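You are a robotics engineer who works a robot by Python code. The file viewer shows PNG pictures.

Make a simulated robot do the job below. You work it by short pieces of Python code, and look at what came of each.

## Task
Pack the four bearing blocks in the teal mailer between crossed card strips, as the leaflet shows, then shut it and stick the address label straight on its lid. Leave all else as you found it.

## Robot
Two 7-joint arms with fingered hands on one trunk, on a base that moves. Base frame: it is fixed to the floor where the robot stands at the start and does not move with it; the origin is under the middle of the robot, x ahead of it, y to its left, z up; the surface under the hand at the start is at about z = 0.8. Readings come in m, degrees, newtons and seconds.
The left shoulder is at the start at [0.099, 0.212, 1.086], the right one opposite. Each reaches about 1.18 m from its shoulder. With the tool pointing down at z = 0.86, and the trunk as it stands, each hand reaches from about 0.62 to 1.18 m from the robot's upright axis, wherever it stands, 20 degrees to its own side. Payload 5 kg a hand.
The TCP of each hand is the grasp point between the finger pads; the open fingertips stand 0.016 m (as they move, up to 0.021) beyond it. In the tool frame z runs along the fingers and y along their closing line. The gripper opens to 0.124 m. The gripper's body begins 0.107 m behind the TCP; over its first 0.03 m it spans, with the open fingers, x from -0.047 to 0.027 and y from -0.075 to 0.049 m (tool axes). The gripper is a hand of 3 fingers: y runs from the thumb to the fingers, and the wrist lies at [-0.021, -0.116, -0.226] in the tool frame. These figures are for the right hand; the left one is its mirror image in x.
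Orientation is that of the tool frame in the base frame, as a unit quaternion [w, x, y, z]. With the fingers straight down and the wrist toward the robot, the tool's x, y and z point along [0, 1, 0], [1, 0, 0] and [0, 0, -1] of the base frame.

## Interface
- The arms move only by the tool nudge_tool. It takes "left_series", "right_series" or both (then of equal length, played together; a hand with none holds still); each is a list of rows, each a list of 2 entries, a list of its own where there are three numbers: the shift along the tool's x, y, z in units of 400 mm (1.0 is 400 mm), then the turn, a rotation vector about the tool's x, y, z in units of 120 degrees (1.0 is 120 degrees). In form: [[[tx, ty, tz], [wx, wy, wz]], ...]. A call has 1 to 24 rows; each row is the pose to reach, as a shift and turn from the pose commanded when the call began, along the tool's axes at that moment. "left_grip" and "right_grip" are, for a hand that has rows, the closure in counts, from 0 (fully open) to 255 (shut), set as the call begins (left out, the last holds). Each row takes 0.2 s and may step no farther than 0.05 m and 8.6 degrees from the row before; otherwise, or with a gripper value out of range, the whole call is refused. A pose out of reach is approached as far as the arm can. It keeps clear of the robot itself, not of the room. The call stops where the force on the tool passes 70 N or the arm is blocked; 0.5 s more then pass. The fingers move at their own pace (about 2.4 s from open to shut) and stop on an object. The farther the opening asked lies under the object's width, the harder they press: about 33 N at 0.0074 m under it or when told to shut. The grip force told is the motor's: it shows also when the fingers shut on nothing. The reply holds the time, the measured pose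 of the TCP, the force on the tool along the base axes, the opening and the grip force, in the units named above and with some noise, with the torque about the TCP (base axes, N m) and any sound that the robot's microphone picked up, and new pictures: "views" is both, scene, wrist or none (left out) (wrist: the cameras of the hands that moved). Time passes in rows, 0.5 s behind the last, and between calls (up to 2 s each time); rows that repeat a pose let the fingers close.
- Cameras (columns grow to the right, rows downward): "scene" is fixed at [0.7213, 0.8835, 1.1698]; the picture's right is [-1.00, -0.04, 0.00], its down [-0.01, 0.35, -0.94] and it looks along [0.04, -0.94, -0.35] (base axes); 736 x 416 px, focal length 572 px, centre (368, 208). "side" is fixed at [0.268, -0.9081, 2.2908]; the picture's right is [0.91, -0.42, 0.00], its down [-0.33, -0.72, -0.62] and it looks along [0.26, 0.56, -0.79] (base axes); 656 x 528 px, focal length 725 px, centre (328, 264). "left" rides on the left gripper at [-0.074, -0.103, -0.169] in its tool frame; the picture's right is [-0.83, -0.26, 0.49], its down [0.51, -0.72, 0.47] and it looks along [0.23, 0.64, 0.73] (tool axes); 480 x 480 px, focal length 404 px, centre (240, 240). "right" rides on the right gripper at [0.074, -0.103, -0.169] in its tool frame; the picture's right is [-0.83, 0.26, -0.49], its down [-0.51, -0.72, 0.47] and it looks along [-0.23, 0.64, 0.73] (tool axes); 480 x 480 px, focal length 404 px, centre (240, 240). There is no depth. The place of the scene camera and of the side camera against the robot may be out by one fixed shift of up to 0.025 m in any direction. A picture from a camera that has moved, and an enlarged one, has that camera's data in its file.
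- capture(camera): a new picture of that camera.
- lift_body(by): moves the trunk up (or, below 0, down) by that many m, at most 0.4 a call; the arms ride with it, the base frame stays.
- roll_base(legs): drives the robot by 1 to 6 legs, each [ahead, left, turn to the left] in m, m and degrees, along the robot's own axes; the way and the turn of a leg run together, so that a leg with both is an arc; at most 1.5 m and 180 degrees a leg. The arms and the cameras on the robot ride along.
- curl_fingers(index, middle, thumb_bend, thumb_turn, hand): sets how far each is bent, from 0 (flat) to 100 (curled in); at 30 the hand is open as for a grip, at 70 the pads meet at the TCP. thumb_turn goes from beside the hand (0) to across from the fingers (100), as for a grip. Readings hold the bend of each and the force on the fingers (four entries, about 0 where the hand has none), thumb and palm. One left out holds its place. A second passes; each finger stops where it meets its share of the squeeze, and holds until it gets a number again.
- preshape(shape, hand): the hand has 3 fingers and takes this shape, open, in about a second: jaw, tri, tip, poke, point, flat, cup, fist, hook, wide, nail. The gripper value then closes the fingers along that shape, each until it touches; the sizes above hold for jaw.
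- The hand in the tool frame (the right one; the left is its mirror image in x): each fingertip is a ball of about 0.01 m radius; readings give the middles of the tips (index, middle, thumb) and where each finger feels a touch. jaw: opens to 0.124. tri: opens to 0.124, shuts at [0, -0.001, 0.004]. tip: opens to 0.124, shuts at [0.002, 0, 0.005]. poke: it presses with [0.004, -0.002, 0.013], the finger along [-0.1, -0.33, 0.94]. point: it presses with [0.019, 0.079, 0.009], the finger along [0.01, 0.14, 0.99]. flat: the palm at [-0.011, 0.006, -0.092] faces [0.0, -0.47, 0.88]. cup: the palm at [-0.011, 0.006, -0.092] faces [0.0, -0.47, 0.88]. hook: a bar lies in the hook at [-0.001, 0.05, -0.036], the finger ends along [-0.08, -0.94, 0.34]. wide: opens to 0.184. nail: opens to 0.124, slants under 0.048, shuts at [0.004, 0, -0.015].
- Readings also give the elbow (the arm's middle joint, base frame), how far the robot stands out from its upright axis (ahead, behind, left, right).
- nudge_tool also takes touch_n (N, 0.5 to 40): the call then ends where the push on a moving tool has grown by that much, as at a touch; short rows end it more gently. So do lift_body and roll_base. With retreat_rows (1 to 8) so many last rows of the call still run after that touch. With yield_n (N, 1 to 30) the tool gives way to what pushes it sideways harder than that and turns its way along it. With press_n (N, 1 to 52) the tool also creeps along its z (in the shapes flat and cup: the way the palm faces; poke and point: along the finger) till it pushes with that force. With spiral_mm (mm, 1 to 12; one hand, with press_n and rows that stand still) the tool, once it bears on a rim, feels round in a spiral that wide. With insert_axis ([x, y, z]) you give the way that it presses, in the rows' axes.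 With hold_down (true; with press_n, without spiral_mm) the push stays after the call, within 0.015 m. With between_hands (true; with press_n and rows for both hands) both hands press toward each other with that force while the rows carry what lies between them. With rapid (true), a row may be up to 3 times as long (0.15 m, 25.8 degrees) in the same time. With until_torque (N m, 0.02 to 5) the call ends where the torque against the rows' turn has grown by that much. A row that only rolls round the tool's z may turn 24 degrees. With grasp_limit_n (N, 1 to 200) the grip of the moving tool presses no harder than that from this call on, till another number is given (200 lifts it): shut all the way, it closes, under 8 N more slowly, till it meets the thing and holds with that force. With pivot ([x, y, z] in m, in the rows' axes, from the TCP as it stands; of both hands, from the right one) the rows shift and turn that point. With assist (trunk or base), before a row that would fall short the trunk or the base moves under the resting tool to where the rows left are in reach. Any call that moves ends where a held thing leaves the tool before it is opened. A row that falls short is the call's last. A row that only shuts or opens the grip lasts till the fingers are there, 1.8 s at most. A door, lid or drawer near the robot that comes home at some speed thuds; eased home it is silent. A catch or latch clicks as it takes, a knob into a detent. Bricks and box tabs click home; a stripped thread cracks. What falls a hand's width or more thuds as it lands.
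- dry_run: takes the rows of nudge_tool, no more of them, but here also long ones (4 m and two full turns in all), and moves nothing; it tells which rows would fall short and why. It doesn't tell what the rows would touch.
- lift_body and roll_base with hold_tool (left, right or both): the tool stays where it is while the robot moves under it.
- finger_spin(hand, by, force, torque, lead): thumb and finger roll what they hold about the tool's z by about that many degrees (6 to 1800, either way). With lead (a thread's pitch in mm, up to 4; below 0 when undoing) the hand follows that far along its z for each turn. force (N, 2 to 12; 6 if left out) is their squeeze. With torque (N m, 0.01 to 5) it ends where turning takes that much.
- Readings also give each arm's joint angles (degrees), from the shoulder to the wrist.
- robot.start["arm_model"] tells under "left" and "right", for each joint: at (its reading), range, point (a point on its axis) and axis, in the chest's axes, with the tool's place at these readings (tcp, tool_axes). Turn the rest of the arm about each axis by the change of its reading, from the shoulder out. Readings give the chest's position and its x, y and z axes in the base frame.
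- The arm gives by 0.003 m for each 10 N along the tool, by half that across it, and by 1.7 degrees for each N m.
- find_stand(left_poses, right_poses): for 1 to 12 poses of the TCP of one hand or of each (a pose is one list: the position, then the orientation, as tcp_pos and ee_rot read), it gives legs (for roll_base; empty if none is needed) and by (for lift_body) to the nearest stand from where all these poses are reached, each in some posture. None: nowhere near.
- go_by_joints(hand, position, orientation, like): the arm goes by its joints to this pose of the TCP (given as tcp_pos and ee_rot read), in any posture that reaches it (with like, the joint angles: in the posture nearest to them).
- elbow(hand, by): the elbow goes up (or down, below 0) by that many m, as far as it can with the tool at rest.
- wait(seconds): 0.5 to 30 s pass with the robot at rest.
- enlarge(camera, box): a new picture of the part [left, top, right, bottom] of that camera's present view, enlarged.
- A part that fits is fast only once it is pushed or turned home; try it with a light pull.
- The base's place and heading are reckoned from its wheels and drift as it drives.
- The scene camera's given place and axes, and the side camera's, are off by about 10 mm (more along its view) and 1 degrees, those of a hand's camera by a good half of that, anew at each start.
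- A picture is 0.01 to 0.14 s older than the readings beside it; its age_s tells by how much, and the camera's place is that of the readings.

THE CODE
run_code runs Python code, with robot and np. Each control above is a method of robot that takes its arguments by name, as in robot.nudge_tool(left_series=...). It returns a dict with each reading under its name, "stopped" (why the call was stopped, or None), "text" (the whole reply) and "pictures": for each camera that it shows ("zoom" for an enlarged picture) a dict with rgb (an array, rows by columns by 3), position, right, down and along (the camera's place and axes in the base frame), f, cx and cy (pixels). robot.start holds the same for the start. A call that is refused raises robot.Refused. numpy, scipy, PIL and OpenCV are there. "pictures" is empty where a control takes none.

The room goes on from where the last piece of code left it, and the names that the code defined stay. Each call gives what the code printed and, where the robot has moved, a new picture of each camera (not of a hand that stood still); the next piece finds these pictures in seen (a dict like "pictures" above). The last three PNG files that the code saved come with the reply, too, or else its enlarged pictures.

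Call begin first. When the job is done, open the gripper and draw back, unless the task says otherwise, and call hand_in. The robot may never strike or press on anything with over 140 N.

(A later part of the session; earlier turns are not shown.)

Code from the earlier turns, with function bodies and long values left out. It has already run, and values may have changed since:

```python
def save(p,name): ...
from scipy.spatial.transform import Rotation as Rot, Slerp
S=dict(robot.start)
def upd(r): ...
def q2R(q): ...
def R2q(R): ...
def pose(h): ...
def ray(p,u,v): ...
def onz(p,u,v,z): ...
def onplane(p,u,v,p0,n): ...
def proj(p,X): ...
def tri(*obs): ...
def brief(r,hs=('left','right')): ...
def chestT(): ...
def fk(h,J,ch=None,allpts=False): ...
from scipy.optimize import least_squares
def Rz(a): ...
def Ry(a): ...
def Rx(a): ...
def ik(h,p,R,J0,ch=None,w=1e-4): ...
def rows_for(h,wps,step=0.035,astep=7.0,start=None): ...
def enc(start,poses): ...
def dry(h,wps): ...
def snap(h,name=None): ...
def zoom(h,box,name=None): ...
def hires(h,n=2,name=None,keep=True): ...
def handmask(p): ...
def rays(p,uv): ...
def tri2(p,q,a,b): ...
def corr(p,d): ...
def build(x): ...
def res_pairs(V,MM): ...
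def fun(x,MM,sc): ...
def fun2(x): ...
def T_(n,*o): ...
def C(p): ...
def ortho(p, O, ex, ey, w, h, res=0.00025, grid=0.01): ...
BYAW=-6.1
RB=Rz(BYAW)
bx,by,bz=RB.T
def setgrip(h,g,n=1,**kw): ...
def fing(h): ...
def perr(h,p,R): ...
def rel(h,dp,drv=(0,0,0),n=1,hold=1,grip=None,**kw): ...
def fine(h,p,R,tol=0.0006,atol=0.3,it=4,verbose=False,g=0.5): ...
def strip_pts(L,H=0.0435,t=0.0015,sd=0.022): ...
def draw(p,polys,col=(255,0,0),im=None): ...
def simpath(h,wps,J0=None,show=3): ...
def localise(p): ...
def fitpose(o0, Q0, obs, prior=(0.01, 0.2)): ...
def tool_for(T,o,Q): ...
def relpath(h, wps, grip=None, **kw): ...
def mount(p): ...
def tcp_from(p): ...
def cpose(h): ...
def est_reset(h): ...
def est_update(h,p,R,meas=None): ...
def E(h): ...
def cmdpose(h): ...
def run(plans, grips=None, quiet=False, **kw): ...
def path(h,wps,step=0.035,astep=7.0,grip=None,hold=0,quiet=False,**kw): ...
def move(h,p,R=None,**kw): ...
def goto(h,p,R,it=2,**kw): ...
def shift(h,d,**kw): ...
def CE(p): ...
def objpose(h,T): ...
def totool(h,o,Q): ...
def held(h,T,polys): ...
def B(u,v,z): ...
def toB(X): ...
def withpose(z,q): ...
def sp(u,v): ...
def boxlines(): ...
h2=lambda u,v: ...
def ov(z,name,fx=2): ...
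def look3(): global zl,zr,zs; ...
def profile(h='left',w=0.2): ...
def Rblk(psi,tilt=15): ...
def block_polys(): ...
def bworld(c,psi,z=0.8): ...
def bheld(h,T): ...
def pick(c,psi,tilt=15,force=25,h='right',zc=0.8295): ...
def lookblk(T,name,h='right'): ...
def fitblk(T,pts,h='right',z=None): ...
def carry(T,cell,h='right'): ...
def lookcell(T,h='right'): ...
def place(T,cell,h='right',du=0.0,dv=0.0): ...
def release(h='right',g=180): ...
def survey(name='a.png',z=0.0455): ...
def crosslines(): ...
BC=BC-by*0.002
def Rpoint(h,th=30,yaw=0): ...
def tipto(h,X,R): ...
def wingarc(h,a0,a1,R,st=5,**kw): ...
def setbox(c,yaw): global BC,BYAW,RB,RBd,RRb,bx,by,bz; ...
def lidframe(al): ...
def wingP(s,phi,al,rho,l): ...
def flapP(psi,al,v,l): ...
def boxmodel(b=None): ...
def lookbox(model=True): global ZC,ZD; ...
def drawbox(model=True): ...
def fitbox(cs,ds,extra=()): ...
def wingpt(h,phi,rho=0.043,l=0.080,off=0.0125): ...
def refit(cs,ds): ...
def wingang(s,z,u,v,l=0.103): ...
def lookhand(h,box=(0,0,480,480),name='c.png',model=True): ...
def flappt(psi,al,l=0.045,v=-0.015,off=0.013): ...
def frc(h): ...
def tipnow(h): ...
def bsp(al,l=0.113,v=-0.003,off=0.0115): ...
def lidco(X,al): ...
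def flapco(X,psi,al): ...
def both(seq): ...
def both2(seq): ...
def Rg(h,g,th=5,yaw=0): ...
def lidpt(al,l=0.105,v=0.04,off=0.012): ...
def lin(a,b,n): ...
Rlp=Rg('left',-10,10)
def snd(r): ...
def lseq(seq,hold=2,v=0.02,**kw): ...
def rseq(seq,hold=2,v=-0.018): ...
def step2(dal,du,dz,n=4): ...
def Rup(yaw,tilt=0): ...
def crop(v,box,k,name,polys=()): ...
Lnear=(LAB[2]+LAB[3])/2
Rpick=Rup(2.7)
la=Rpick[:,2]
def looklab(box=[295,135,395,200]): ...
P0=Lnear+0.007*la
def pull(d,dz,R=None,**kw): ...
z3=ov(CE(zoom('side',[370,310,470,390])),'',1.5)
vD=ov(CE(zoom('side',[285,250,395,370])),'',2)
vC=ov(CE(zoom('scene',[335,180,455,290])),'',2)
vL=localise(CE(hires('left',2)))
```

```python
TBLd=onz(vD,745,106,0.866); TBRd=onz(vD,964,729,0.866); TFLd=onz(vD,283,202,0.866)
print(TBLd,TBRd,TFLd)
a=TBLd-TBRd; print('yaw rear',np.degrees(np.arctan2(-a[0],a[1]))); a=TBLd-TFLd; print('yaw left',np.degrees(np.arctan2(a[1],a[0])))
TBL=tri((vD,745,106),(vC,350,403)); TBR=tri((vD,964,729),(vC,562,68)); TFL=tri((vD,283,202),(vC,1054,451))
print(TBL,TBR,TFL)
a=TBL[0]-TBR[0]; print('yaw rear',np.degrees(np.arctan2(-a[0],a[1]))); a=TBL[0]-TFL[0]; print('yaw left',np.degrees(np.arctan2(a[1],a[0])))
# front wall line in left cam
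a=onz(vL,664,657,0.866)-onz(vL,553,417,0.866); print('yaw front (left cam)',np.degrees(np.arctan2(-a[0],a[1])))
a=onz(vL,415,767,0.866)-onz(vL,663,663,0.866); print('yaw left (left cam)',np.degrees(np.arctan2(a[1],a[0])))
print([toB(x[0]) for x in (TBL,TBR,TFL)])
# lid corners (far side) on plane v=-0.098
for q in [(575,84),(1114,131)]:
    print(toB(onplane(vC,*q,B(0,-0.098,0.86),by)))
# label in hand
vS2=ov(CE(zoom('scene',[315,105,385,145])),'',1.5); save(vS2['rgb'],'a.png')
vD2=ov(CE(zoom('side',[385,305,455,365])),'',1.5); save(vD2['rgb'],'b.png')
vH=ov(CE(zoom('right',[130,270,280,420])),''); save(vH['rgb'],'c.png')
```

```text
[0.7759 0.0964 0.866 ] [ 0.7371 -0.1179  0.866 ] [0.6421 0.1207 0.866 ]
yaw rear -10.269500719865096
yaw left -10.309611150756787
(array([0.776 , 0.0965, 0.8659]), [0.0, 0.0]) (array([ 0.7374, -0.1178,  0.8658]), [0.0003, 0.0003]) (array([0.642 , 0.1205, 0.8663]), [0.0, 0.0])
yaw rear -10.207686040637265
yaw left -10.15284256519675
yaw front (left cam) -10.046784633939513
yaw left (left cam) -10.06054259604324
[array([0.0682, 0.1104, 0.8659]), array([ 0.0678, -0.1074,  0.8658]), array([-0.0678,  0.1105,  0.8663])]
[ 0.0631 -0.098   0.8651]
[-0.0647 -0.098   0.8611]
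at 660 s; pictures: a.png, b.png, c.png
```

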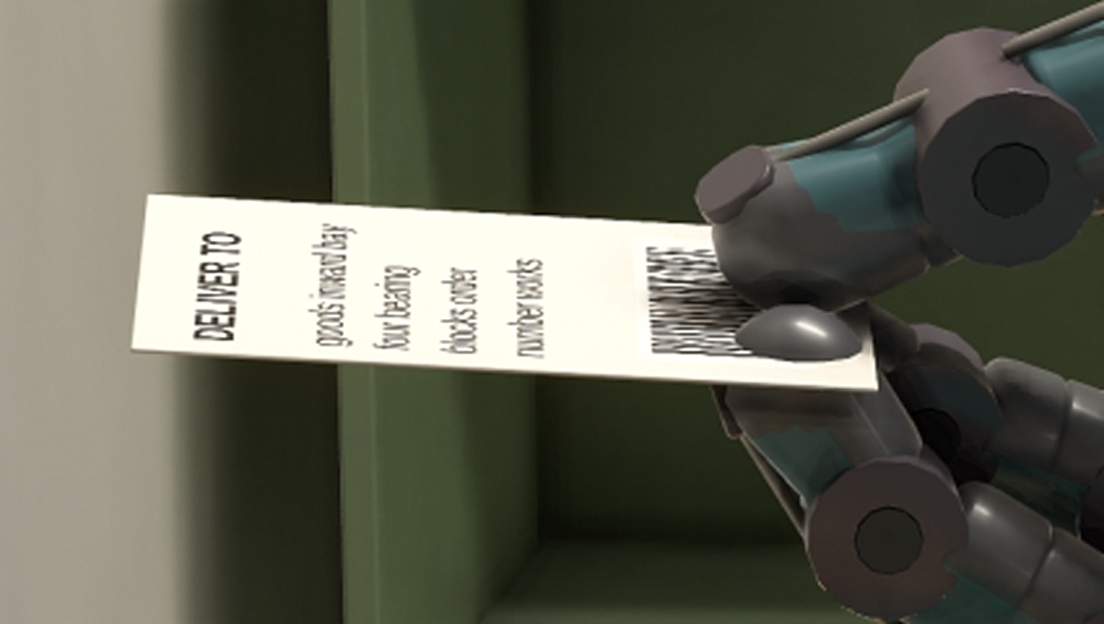

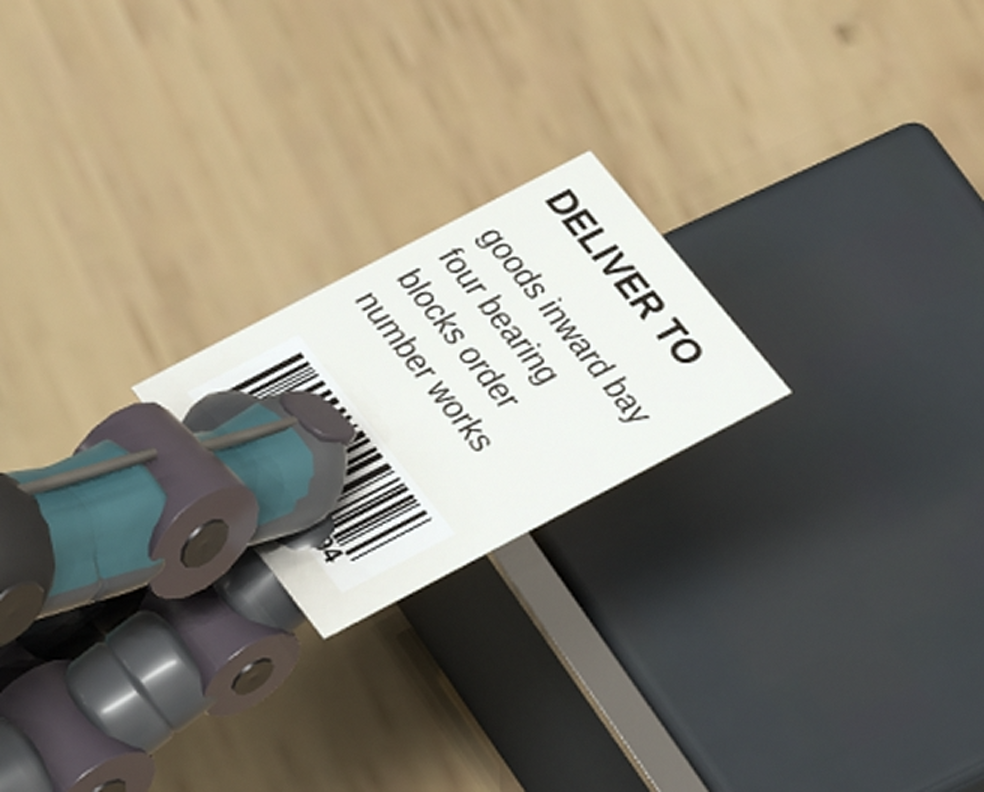

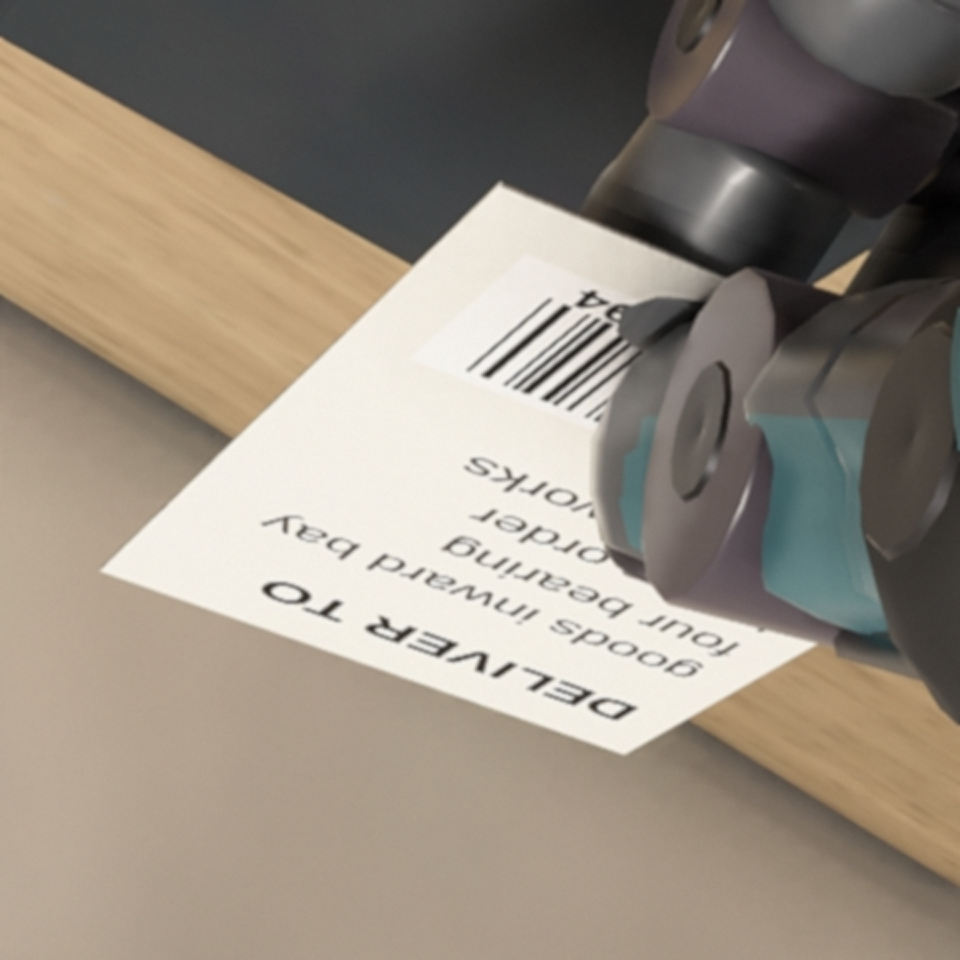

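```python
cc=(TBL[0]+TBR[0])/2+(TFL[0]-TBL[0])/2; setbox(cc[:2],-10.18); print(BC)
LM=dict(FL=np.array([0.045,0.0303,0]),FR=np.array([0.045,-0.0303,0]),NR=np.array([-0.045,-0.0303,0]),NL=np.array([-0.045,0.0303,0]))
def fitlab(obs,c0,R0):
    def f(x):
        Q=Rot.from_rotvec(x[3:]).as_matrix()@R0; c=c0+x[:3]; out=[]
        for v,d in obs:
            for k,q in d.items():
                X=c+Q@LM[k]; dep=(X-v['position'])@v['along']
                out+=list((proj(v,X[None])[0]-np.array(q))*dep/v['f']*1000)
        return np.array(out)
    s=least_squares(f,np.zeros(6)); print('res mm',s.fun.round(1))
    return c0+s.x[:3],Rot.from_rotvec(s.x[3:]).as_matrix()@R0
p,R=E('right')
c,Q=fitlab([(vS2,dict(FL=(131,350),FR=(148,195),NL=(879,388))),(vD2,dict(FL=(589,151),FR=(793,392),NR=(325,638),NL=(131,387))),(vH,dict(FL=(625,755),FR=(101,570),NR=(501,181)))],p+0.039*la,Rz(2.7))
print(c,Rot.from_matrix(Q).as_euler('ZYX',degrees=True))
LT=(R.T@(c-p),R.T@Q); print(LT)
def labtool(far,tilt,yaw=None):
    # tool pose that puts the middle of the label's far edge at 'far', label tilted nose-down
    Q=Rz(BYAW if yaw is None else yaw)@Ry(tilt); R=Q@LT[1].T; c=np.array(far)-Q@np.array([0.045,0,0]); return c-R@LT[0],R
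def lidz(u): return 0.8631+0.031*u
for t in (22,25,28):
    p_,R_=labtool(B(0.044,0,lidz(0.044)),t)
    print(t,'tcp',toB(p_),[toB(p_+R_@np.array(q)) for q in [(-0.016,0.008,0.004),(-0.016,0.024,-0.007),(-0.016,0.034,-0.022),(-0.016,0.044,-0.038),(-0.016,0.041,-0.097)]])
w=[(np.array([0.72,-0.18,0.99]),Rup(0,8)),labtool(B(0.044,0,0.93),26),labtool(B(0.044,0,0.865),26)]
dry('right',w); simpath('right',w)
```

```text
[0.6897 0.0013 0.8   ]
res mm [ 0.4  0.   0.4  0.2  0.4  0.7  0.2 -0.7  0.  -0.   0.1  0.   0.1 -0.6  0.  -0.2 -0.4 -0.2 -0.6  0.2]
[ 0.7863 -0.2154  0.9663] [ 3.5504 -4.0937 -6.8919]
(array([-0.0026, -0.0015,  0.041 ]), array([[-0.0137, -0.993 , -0.117 ],
       [-0.0715,  0.1177, -0.9905],
       [ 0.9973, -0.0052, -0.0726]]))
22 tcp [-0.0353 -0.0022  0.8978] [array([-0.0343,  0.0146,  0.8906]), array([-0.0512,  0.0166,  0.8811]), array([-0.069 ,  0.0178,  0.8788]), array([-0.0878,  0.0191,  0.877 ]), array([-0.1394,  0.019 ,  0.9057])]
25 tcp [-0.0335 -0.0022  0.9019] [array([-0.0329,  0.0146,  0.8946]), array([-0.0502,  0.0166,  0.8861]), array([-0.0681,  0.0178,  0.8847]), array([-0.0869,  0.0191,  0.8839]), array([-0.137 ,  0.019 ,  0.9152])]
28 tcp [-0.0314 -0.0022  0.9059] [array([-0.0312,  0.0146,  0.8986]), array([-0.0489,  0.0166,  0.891 ]), array([-0.0669,  0.0178,  0.8906]), array([-0.0857,  0.0191,  0.8907]), array([-0.1341,  0.019 ,  0.9246])]
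every row is in reach
right fingertips at the last pose, as now bent (base frame): [[0.656, -0.002, 0.895], [0.661, 0.02, 0.898], [0.663, 0.003, 0.91]]
0 [ 0.7336 -0.1998  0.9769] [  78.   54.  -74.  125.   20.  -73. -107.] 0.0 [ 0.3167 -0.5791  1.1184]
3 [ 0.6948 -0.106   0.9815] [ 81.  41. -72. 125.  33. -92. -99.] 0.0 [ 0.392  -0.4983  1.0958]
6 [0.657  0.005  0.9688] [  81.   25.  -70.  118.   43. -104.  -88.] 0.0 [ 0.4472 -0.382   1.0642]
8 [0.657  0.005  0.9038] [ 78.  26. -73. 115.  38. -98. -88.] 0.0 [ 0.4288 -0.3875  1.0385]
at 660 s; pictures: scene, side
```

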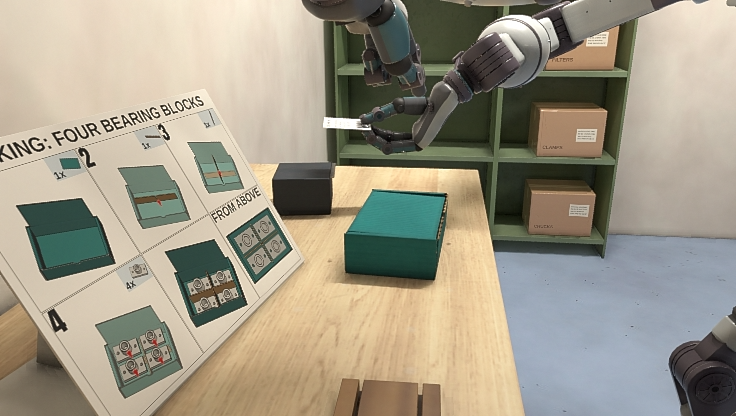

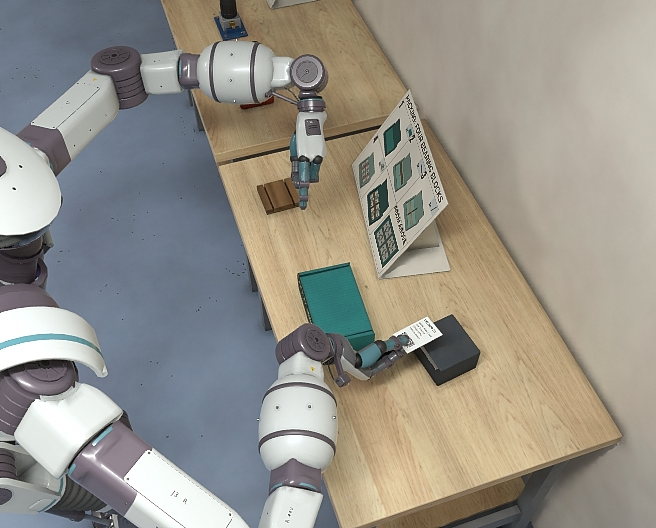

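```python
r=path('left',[tipto('left',B(0.02,0.16,1.06),Rlp)],step=0.035,quiet=True)
TILT=23; UF=0.044
w=[(np.array([0.72,-0.18,0.99]),Rup(0,8)),labtool(B(UF,-0.03,0.94),TILT),labtool(B(UF,0,0.925),TILT),labtool(B(UF,0,lidz(UF)+0.015),TILT)]
r=path('right',w,step=0.02,astep=4,hold=2)
print(S['right_finger forces'],S['right_fingertips'])
def labpoly():
    p,R=E('right'); c=p+R@LT[0]; Q=R@LT[1]; return [np.array([c+Q@LM[k] for k in ('FL','FR','NR','NL','FL')])]
def labviews(model=True):
    global vS2,vD2,vH
    m=labpoly() if model else []
    vS2=ov(CE(zoom('scene',[345,160,455,245])),'',1.5); save(draw(vS2,m),'a.png')
    vD2=ov(CE(zoom('side',[290,255,385,355])),'',1.5); save(draw(vD2,m),'b.png')
    vH=ov(CE(zoom('right',[60,230,300,470])),''); save(draw(vH,m),'c.png')
labviews()
```

```text
t=665.0 stopped=None
right: p=[0.6546 0.0061 0.9142] q=[ 0.357 -0.505  0.687 -0.381] F=[0.4, 0.5, 0.2] w=0.0002 gf=8.1 J=[78.0, 25.6, -74.3, 116.8, 35.0, -99.1, -86.4] elb=[0.4289, -0.3875, 1.0414]
[4.6, 1.6, 0.1, 0.0, 6.2, 0.0] [[0.0083, 0.0069, 0.0047], [-0.015, 0.0076, 0.0048], [-0.0002, -0.0081, 0.0036]]
at 665 s; pictures: scene, right, left, side, a.png, b.png, c.png
```

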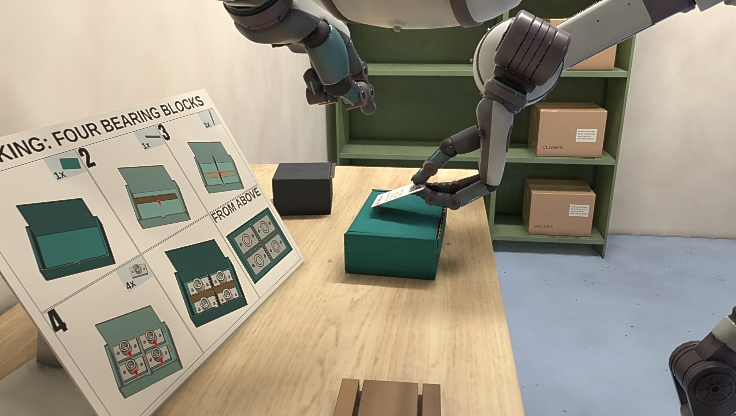

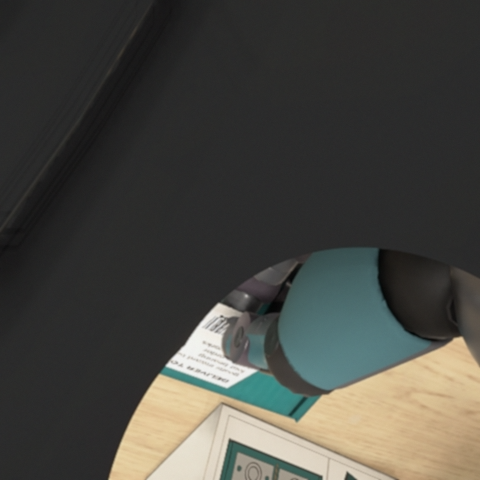

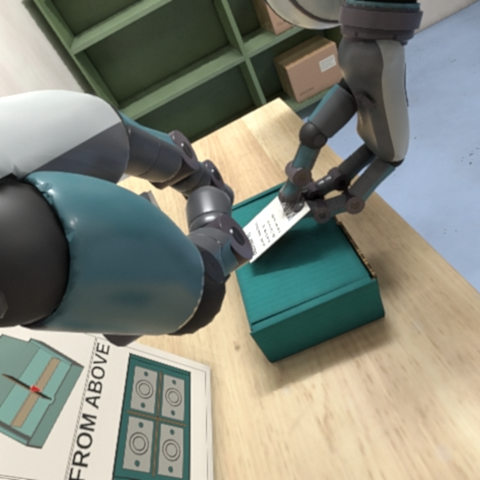

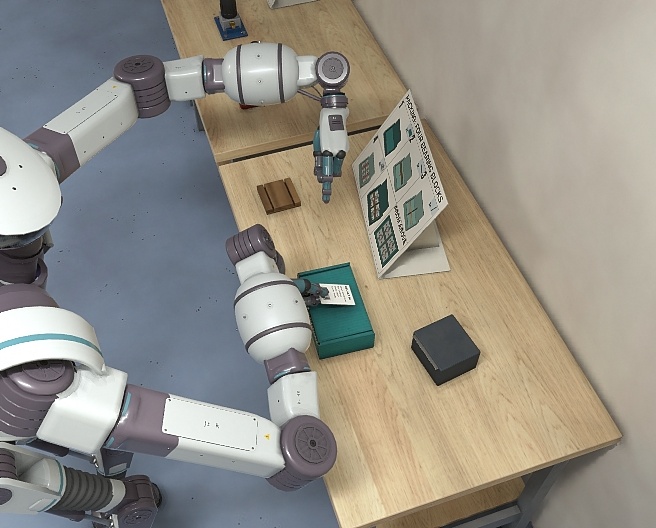

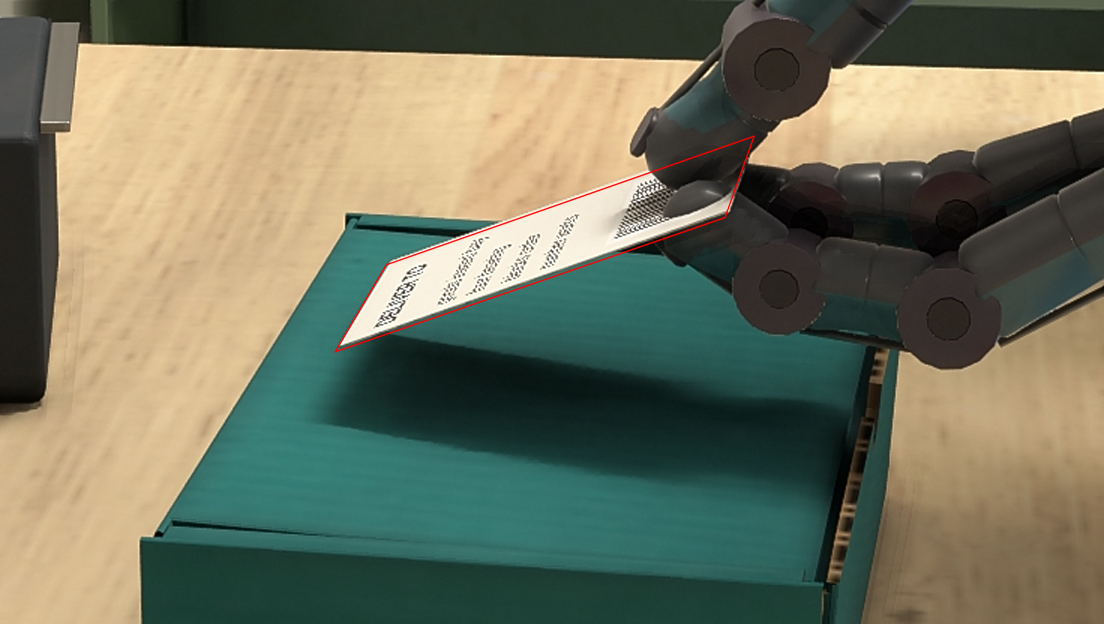

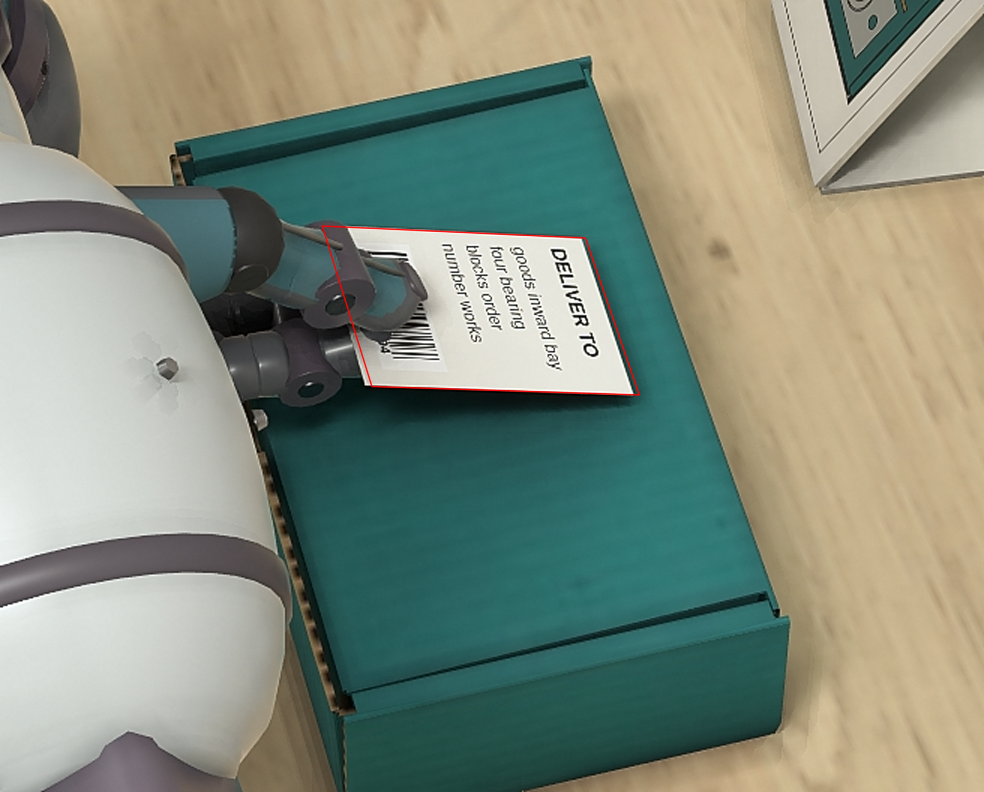

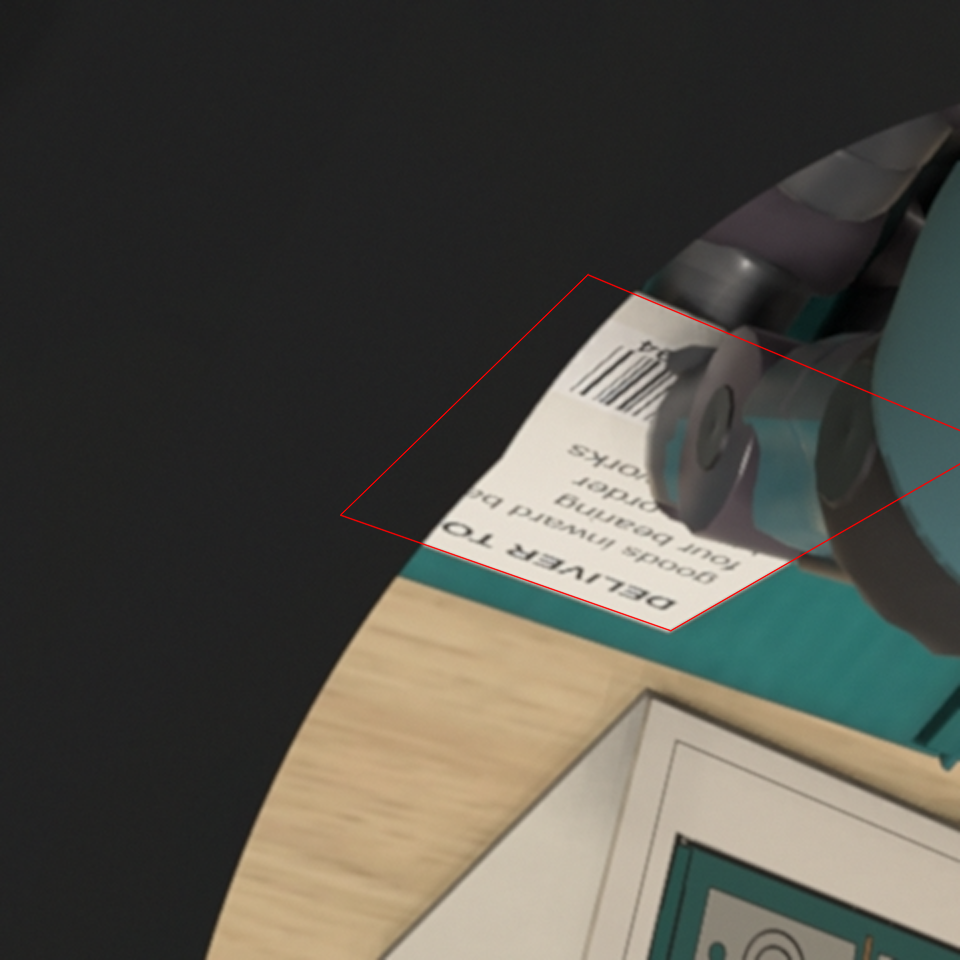

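```python
r=upd(robot.elbow(hand='right',by=0.10)); brief(r,('right',))
Rlv=Rg('left',-5,0)
def labpt(s,w=0,off=0.0,far=None,tilt=None):
    # s: distance from far edge along the label
    p,R=E('right'); c=p+R@LT[0]; Q=R@LT[1]; return c+Q@np.array([0.045-s,w,off])
Xl=B(UF-0.008,0.0,0.925)
w=[tipto('left',B(0.036,0.06,1.0),Rlv),tipto('left',Xl,Rlv)]
dry('left',w); simpath('left',w)
r=path('left',w,step=0.025,hold=1)
labviews(False)
vL=CE(zoom('left',[180,130,400,350])); save(ov(vL,'')['rgb'],'c.png'); vL=ov(vL,'')
```

```text
t=666.1 stopped=None
right: p=[0.6545 0.0065 0.914 ] q=[ 0.354 -0.505  0.688 -0.382] F=[0.1, -0.2, -0.8] w=0.0002 gf=8.0 J=[91.7, 27.3, -88.9, 116.8, 43.1, -91.0, -76.2] elb=[0.4683, -0.4008, 1.1286]
every row is in reach
left fingertips at the last pose, as now bent (base frame): [[0.727, -0.004, 0.925], [0.78, 0.074, 0.992], [0.733, 0.035, 0.958]]
0 [0.7679 0.1934 1.0286] [104.  41. -81.  70. 127. -84. -71.] 0.0 [0.439  0.5002 1.2322]
3 [0.7647 0.1072 0.9733] [103.  36. -85.  76. 118. -75. -65.] 0.0 [0.4613 0.4653 1.2198]
5 [0.7577 0.0679 0.9233] [100.  33. -86.  75. 116. -70. -64.] 0.0 [0.4697 0.4435 1.1956]
t=668.5 stopped=None
left: p=[0.7594 0.0688 0.9234] q=[-0.003  0.995 -0.087 -0.043] F=[0.1, -0.4, 0.2] w=0.0001 gf=0.1 J=[99.6, 32.9, -85.8, 74.6, 115.9, -70.4, -64.7] elb=[0.4712, 0.4414, 1.1956]
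at 669 s; pictures: scene, left, side, a.png, b.png, c.png
```

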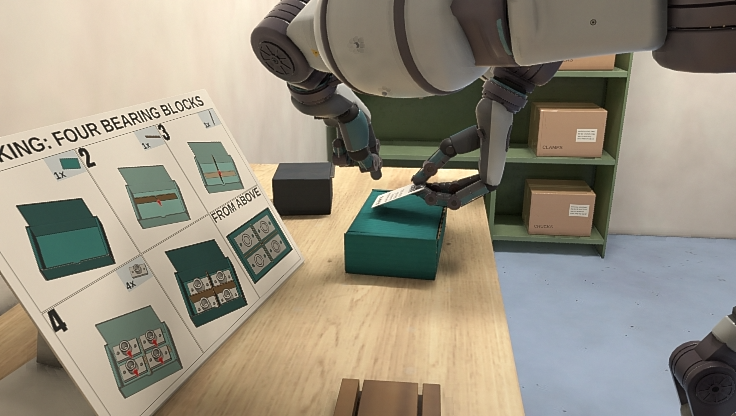

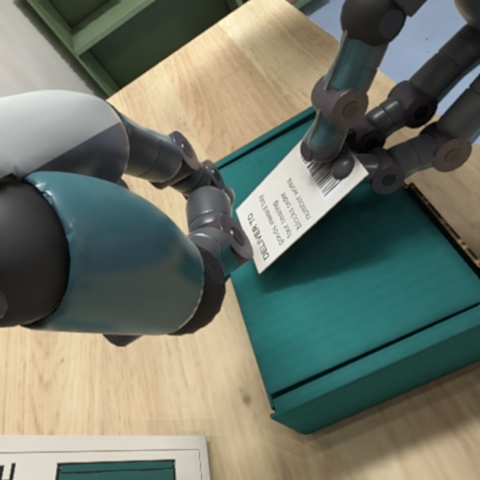

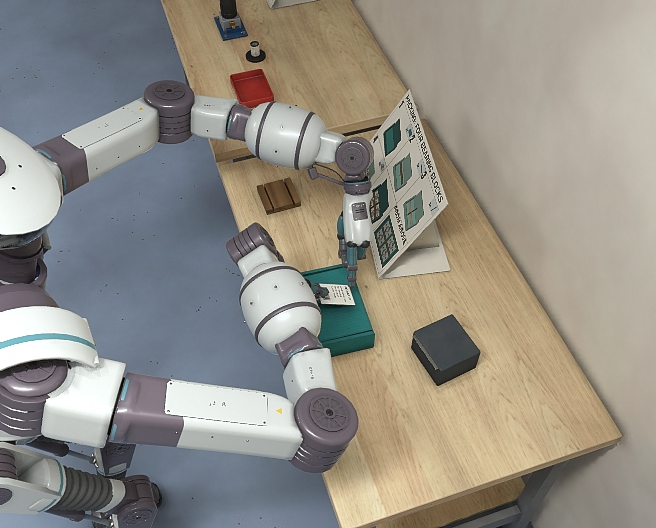

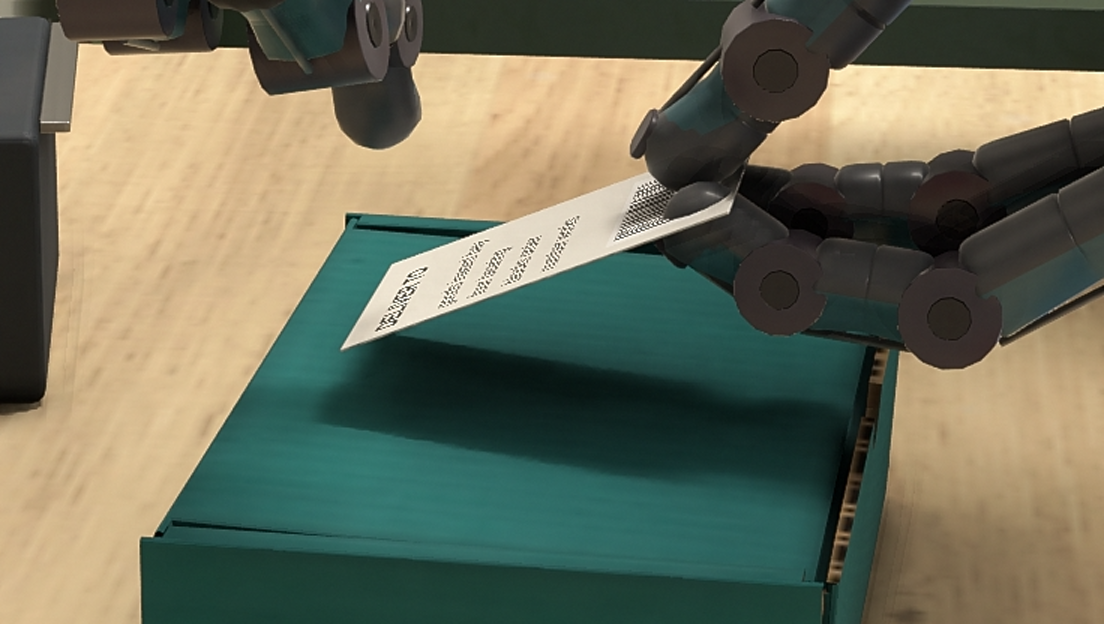

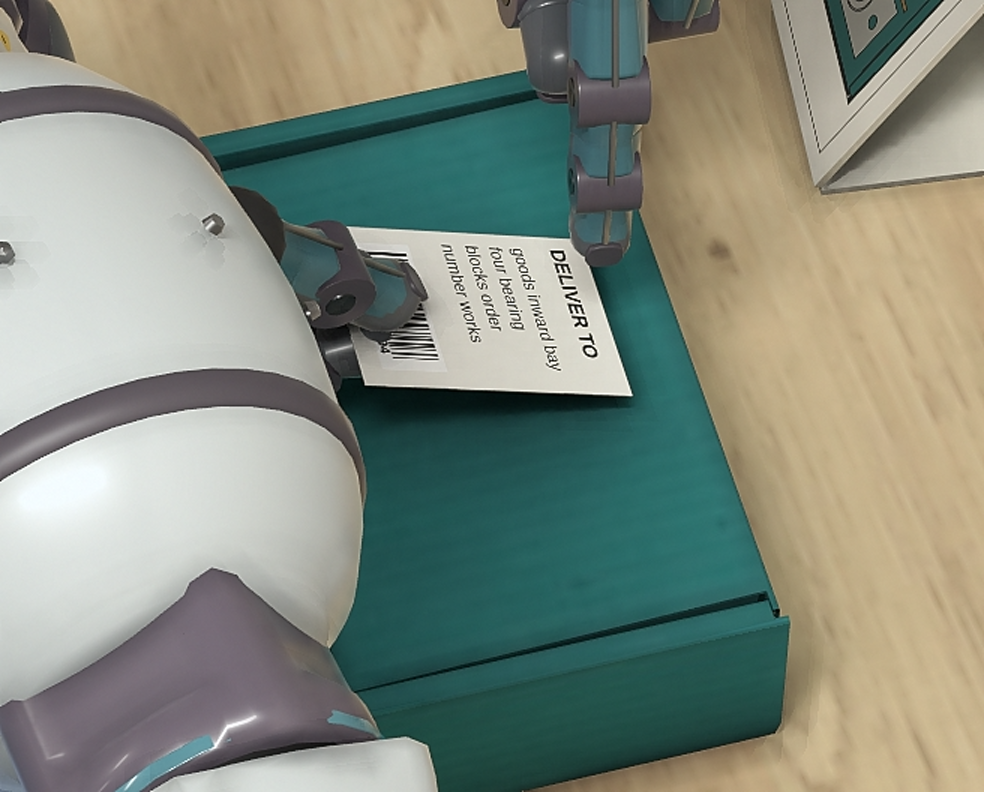

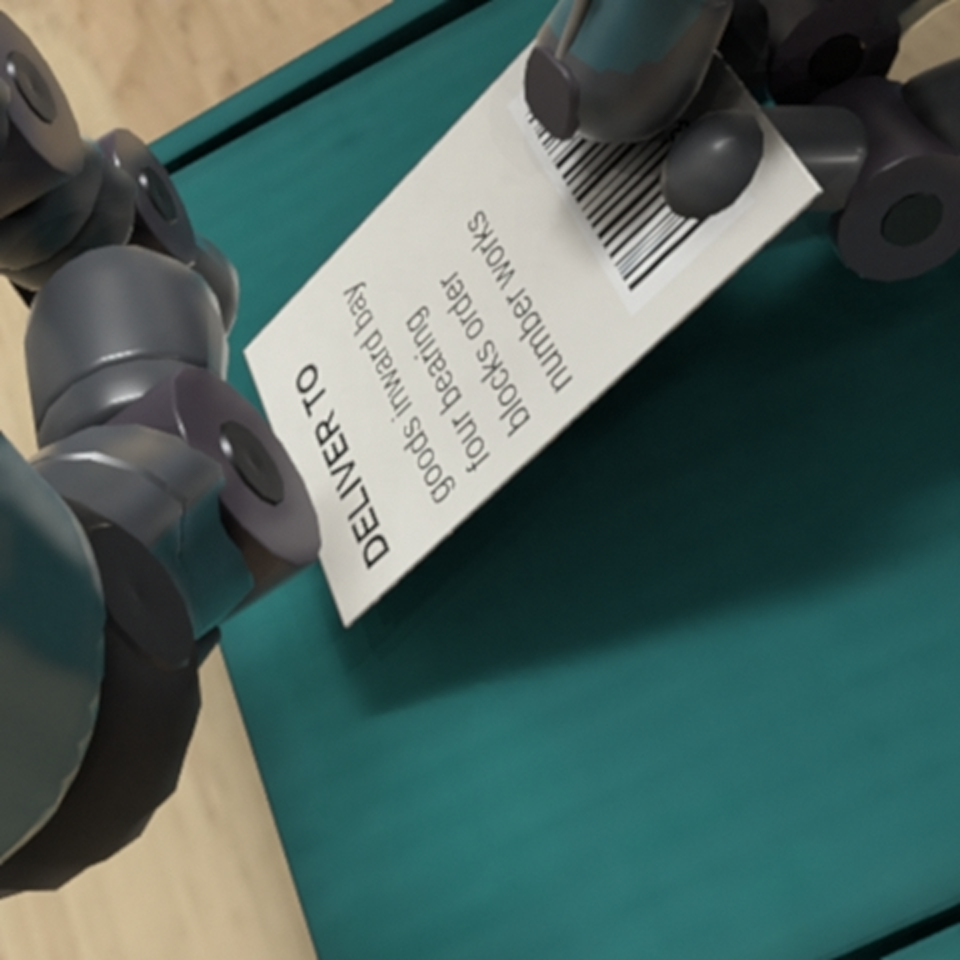

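```python
p,R=E('right')
c,Q=fitlab([(vS2,dict(FL=(340,350),FR=(392,264),NL=(728,212))),(vD2,dict(FR=(632,396),NR=(365,385))),(vL,dict(FL=(346,626),FR=(244,352),NL=(822,189)))],p+R@LT[0],R@LT[1])
print(toB(c),Rot.from_matrix(RB.T@Q).as_euler('ZYX',degrees=True),[toB(c+Q@LM[k]) for k in ('FL','FR')])
print('FR tri',toB(tri((vS2,392,264),(vD2,632,396),(vL,244,352))[0]),'FL tri',toB(tri((vS2,340,350),(vL,346,626))[0]))
LT=(R.T@(c-p),R.T@Q)
r=path('right',[labtool(B(UF,0,lidz(UF)+0.004),TILT)],step=0.004,astep=1,hold=2)
print(S['right_finger forces'])
labviews(False)
vL=ov(CE(zoom('left',[180,130,400,350])),''); save(vL['rgb'],'c.png')
```

```text
res mm [ 1.4  0.4  1.3  0.5  1.5  0.2 -0.7 -0.3 -0.5 -0.2 -1.5  1.  -1.8  0.5 -1.7  0.3]
[-0.0001  0.0009  0.8978] [-0.0278 23.64    0.4583] [array([0.0412, 0.0312, 0.88  ]), array([ 0.041 , -0.0294,  0.8795])]
FR tri [ 0.041  -0.0296  0.8794] FL tri [0.0409 0.0313 0.8803]
t=669.8 stopped=None
right: p=[0.6582 0.0052 0.9017] q=[ 0.356 -0.51   0.683 -0.384] F=[0.5, 0.0, 0.0] w=0.0002 gf=7.7 J=[90.8, 27.4, -89.8, 116.0, 41.8, -90.0, -76.9] elb=[0.4692, -0.4004, 1.1243]
[4.5, 1.5, 0.0, 0.0, 6.3, 0.1]
at 670 s; pictures: scene, right, side, a.png, b.png, c.png
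```

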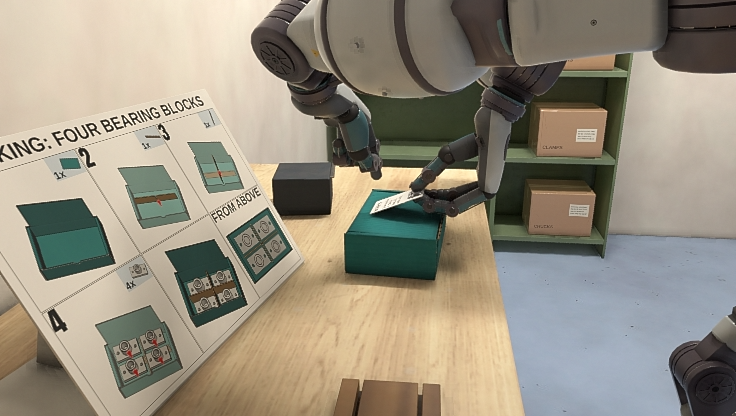

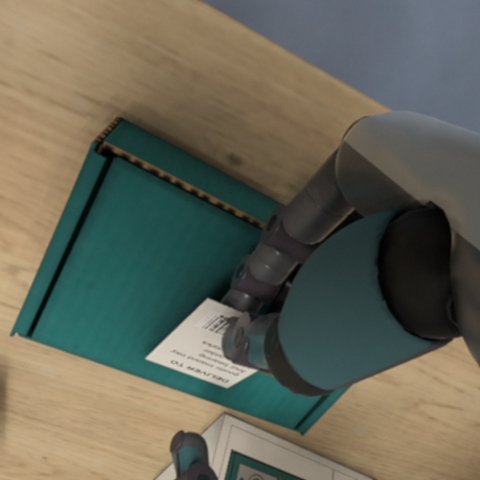

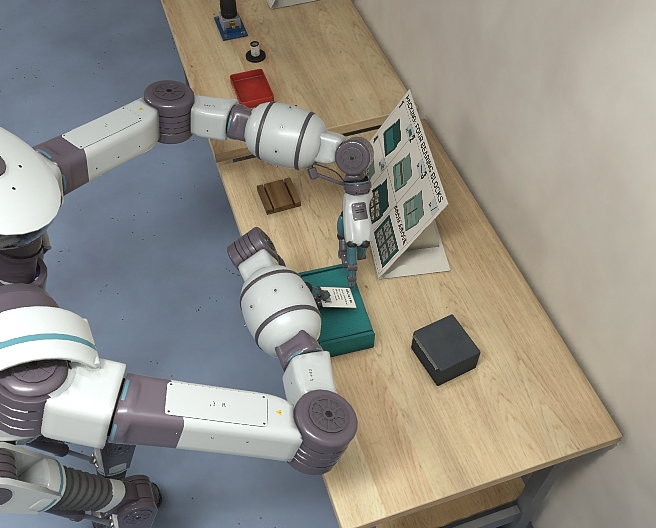

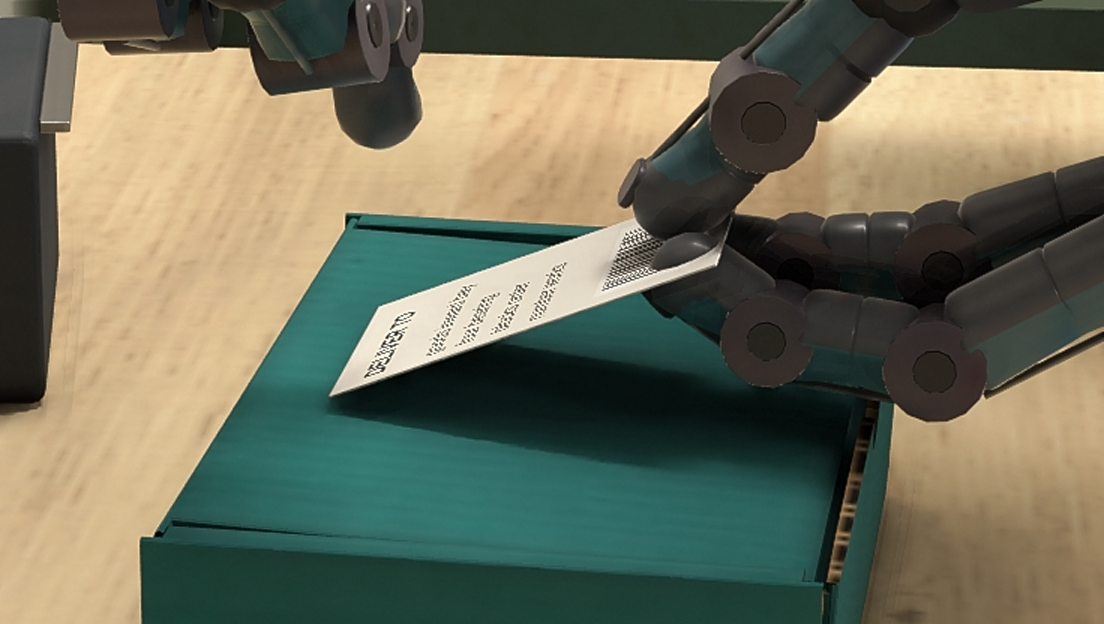

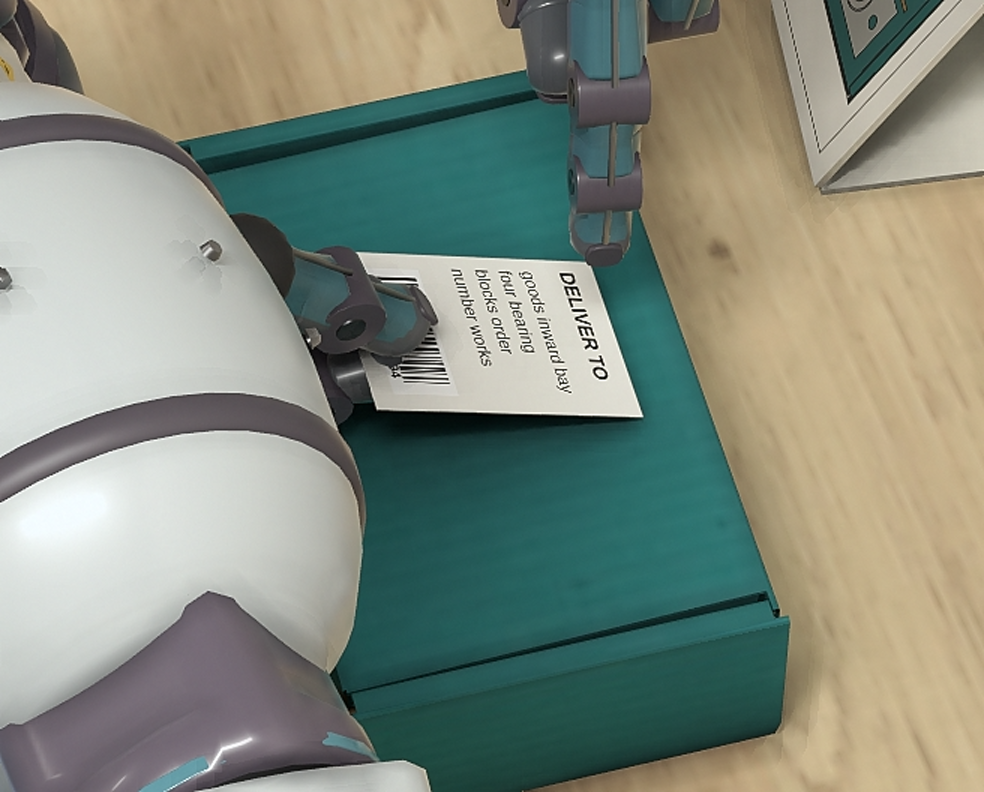

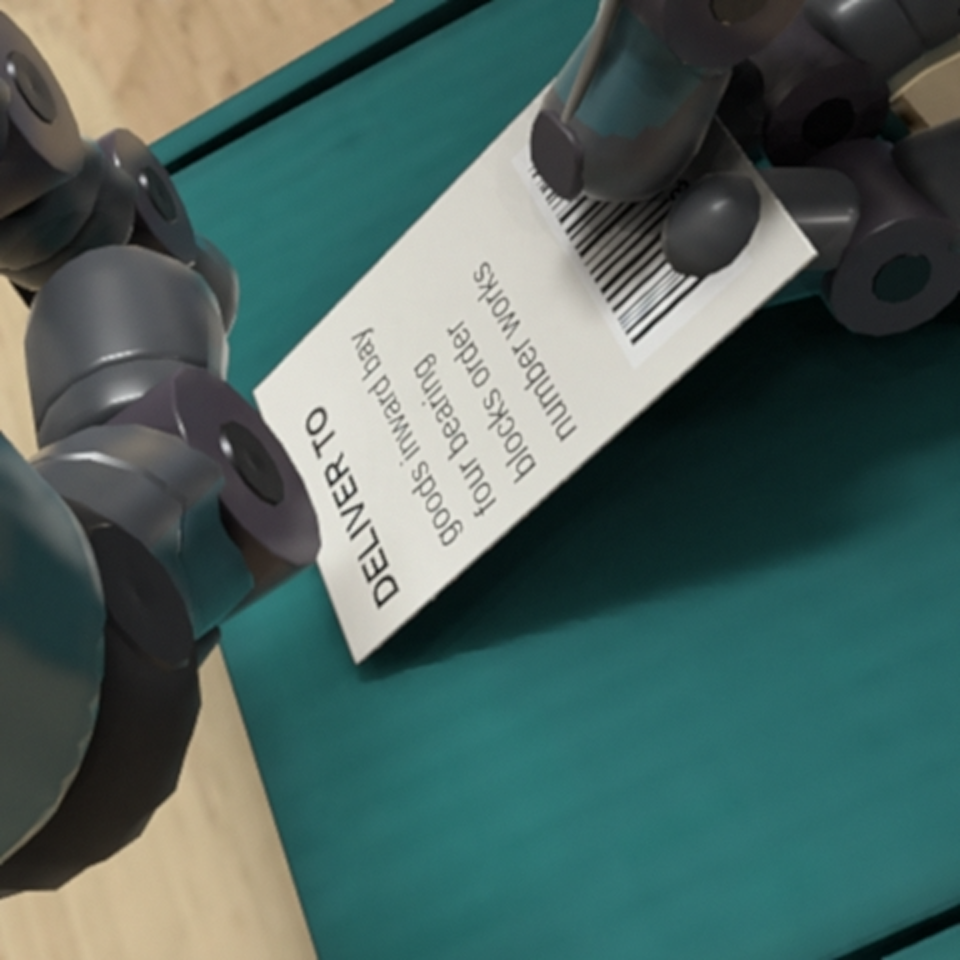

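```python
p,R=E('right')
c,Q=fitlab([(vS2,dict(FL=(329,396),FR=(380,306),NL=(718,265))),(vD2,dict(FR=(642,418),NR=(377,410)))],p+R@LT[0],R@LT[1])
print(toB(c),Rot.from_matrix(RB.T@Q).as_euler('ZYX',degrees=True),[toB(c+Q@LM[k]) for k in ('FL','FR')])
Xt,e=tri((vS2,378,108),(vD2,600,240)); print('left ball seen',toB(Xt),e,'est',toB(tipnow('left')))
r=path('right',[labtool(B(UF,0,lidz(UF)-0.0005),TILT)],step=0.0012,astep=1,hold=3)
print(S['right_finger forces'],S.get('right_mean force'),snd(r))
labviews(False)
vL=ov(CE(zoom('left',[180,130,400,350])),''); save(vL['rgb'],'c.png')
```

```text
res mm [ 0.2 -0.1  0.4  0.2 -0.1  0.1  0.5 -0.2 -0.  -0.1]
[ 0.0037 -0.001   0.8863] [-0.1533 22.7167  0.1832] [array([0.0453, 0.0292, 0.869 ]), array([ 0.0451, -0.0314,  0.8688])]
left ball seen [ 0.0394 -0.0023  0.9245] [0.0011, 0.0011] est [0.0366 0.0004 0.9251]
t=671.3 stopped=None
right: p=[0.6564 0.004  0.8968] q=[ 0.356 -0.51   0.683 -0.384] F=[-0.3, -0.7, -0.4] w=0.0002 gf=7.4 J=[90.6, 27.5, -90.0, 115.8, 41.5, -89.7, -76.9] elb=[0.4682, -0.3996, 1.1211]
[4.1, 1.5, 0.0, 0.0, 5.7, 0.1] [0.25, -0.01, 0.01] []
at 671 s; pictures: scene, right, side, a.png, b.png, c.png
```

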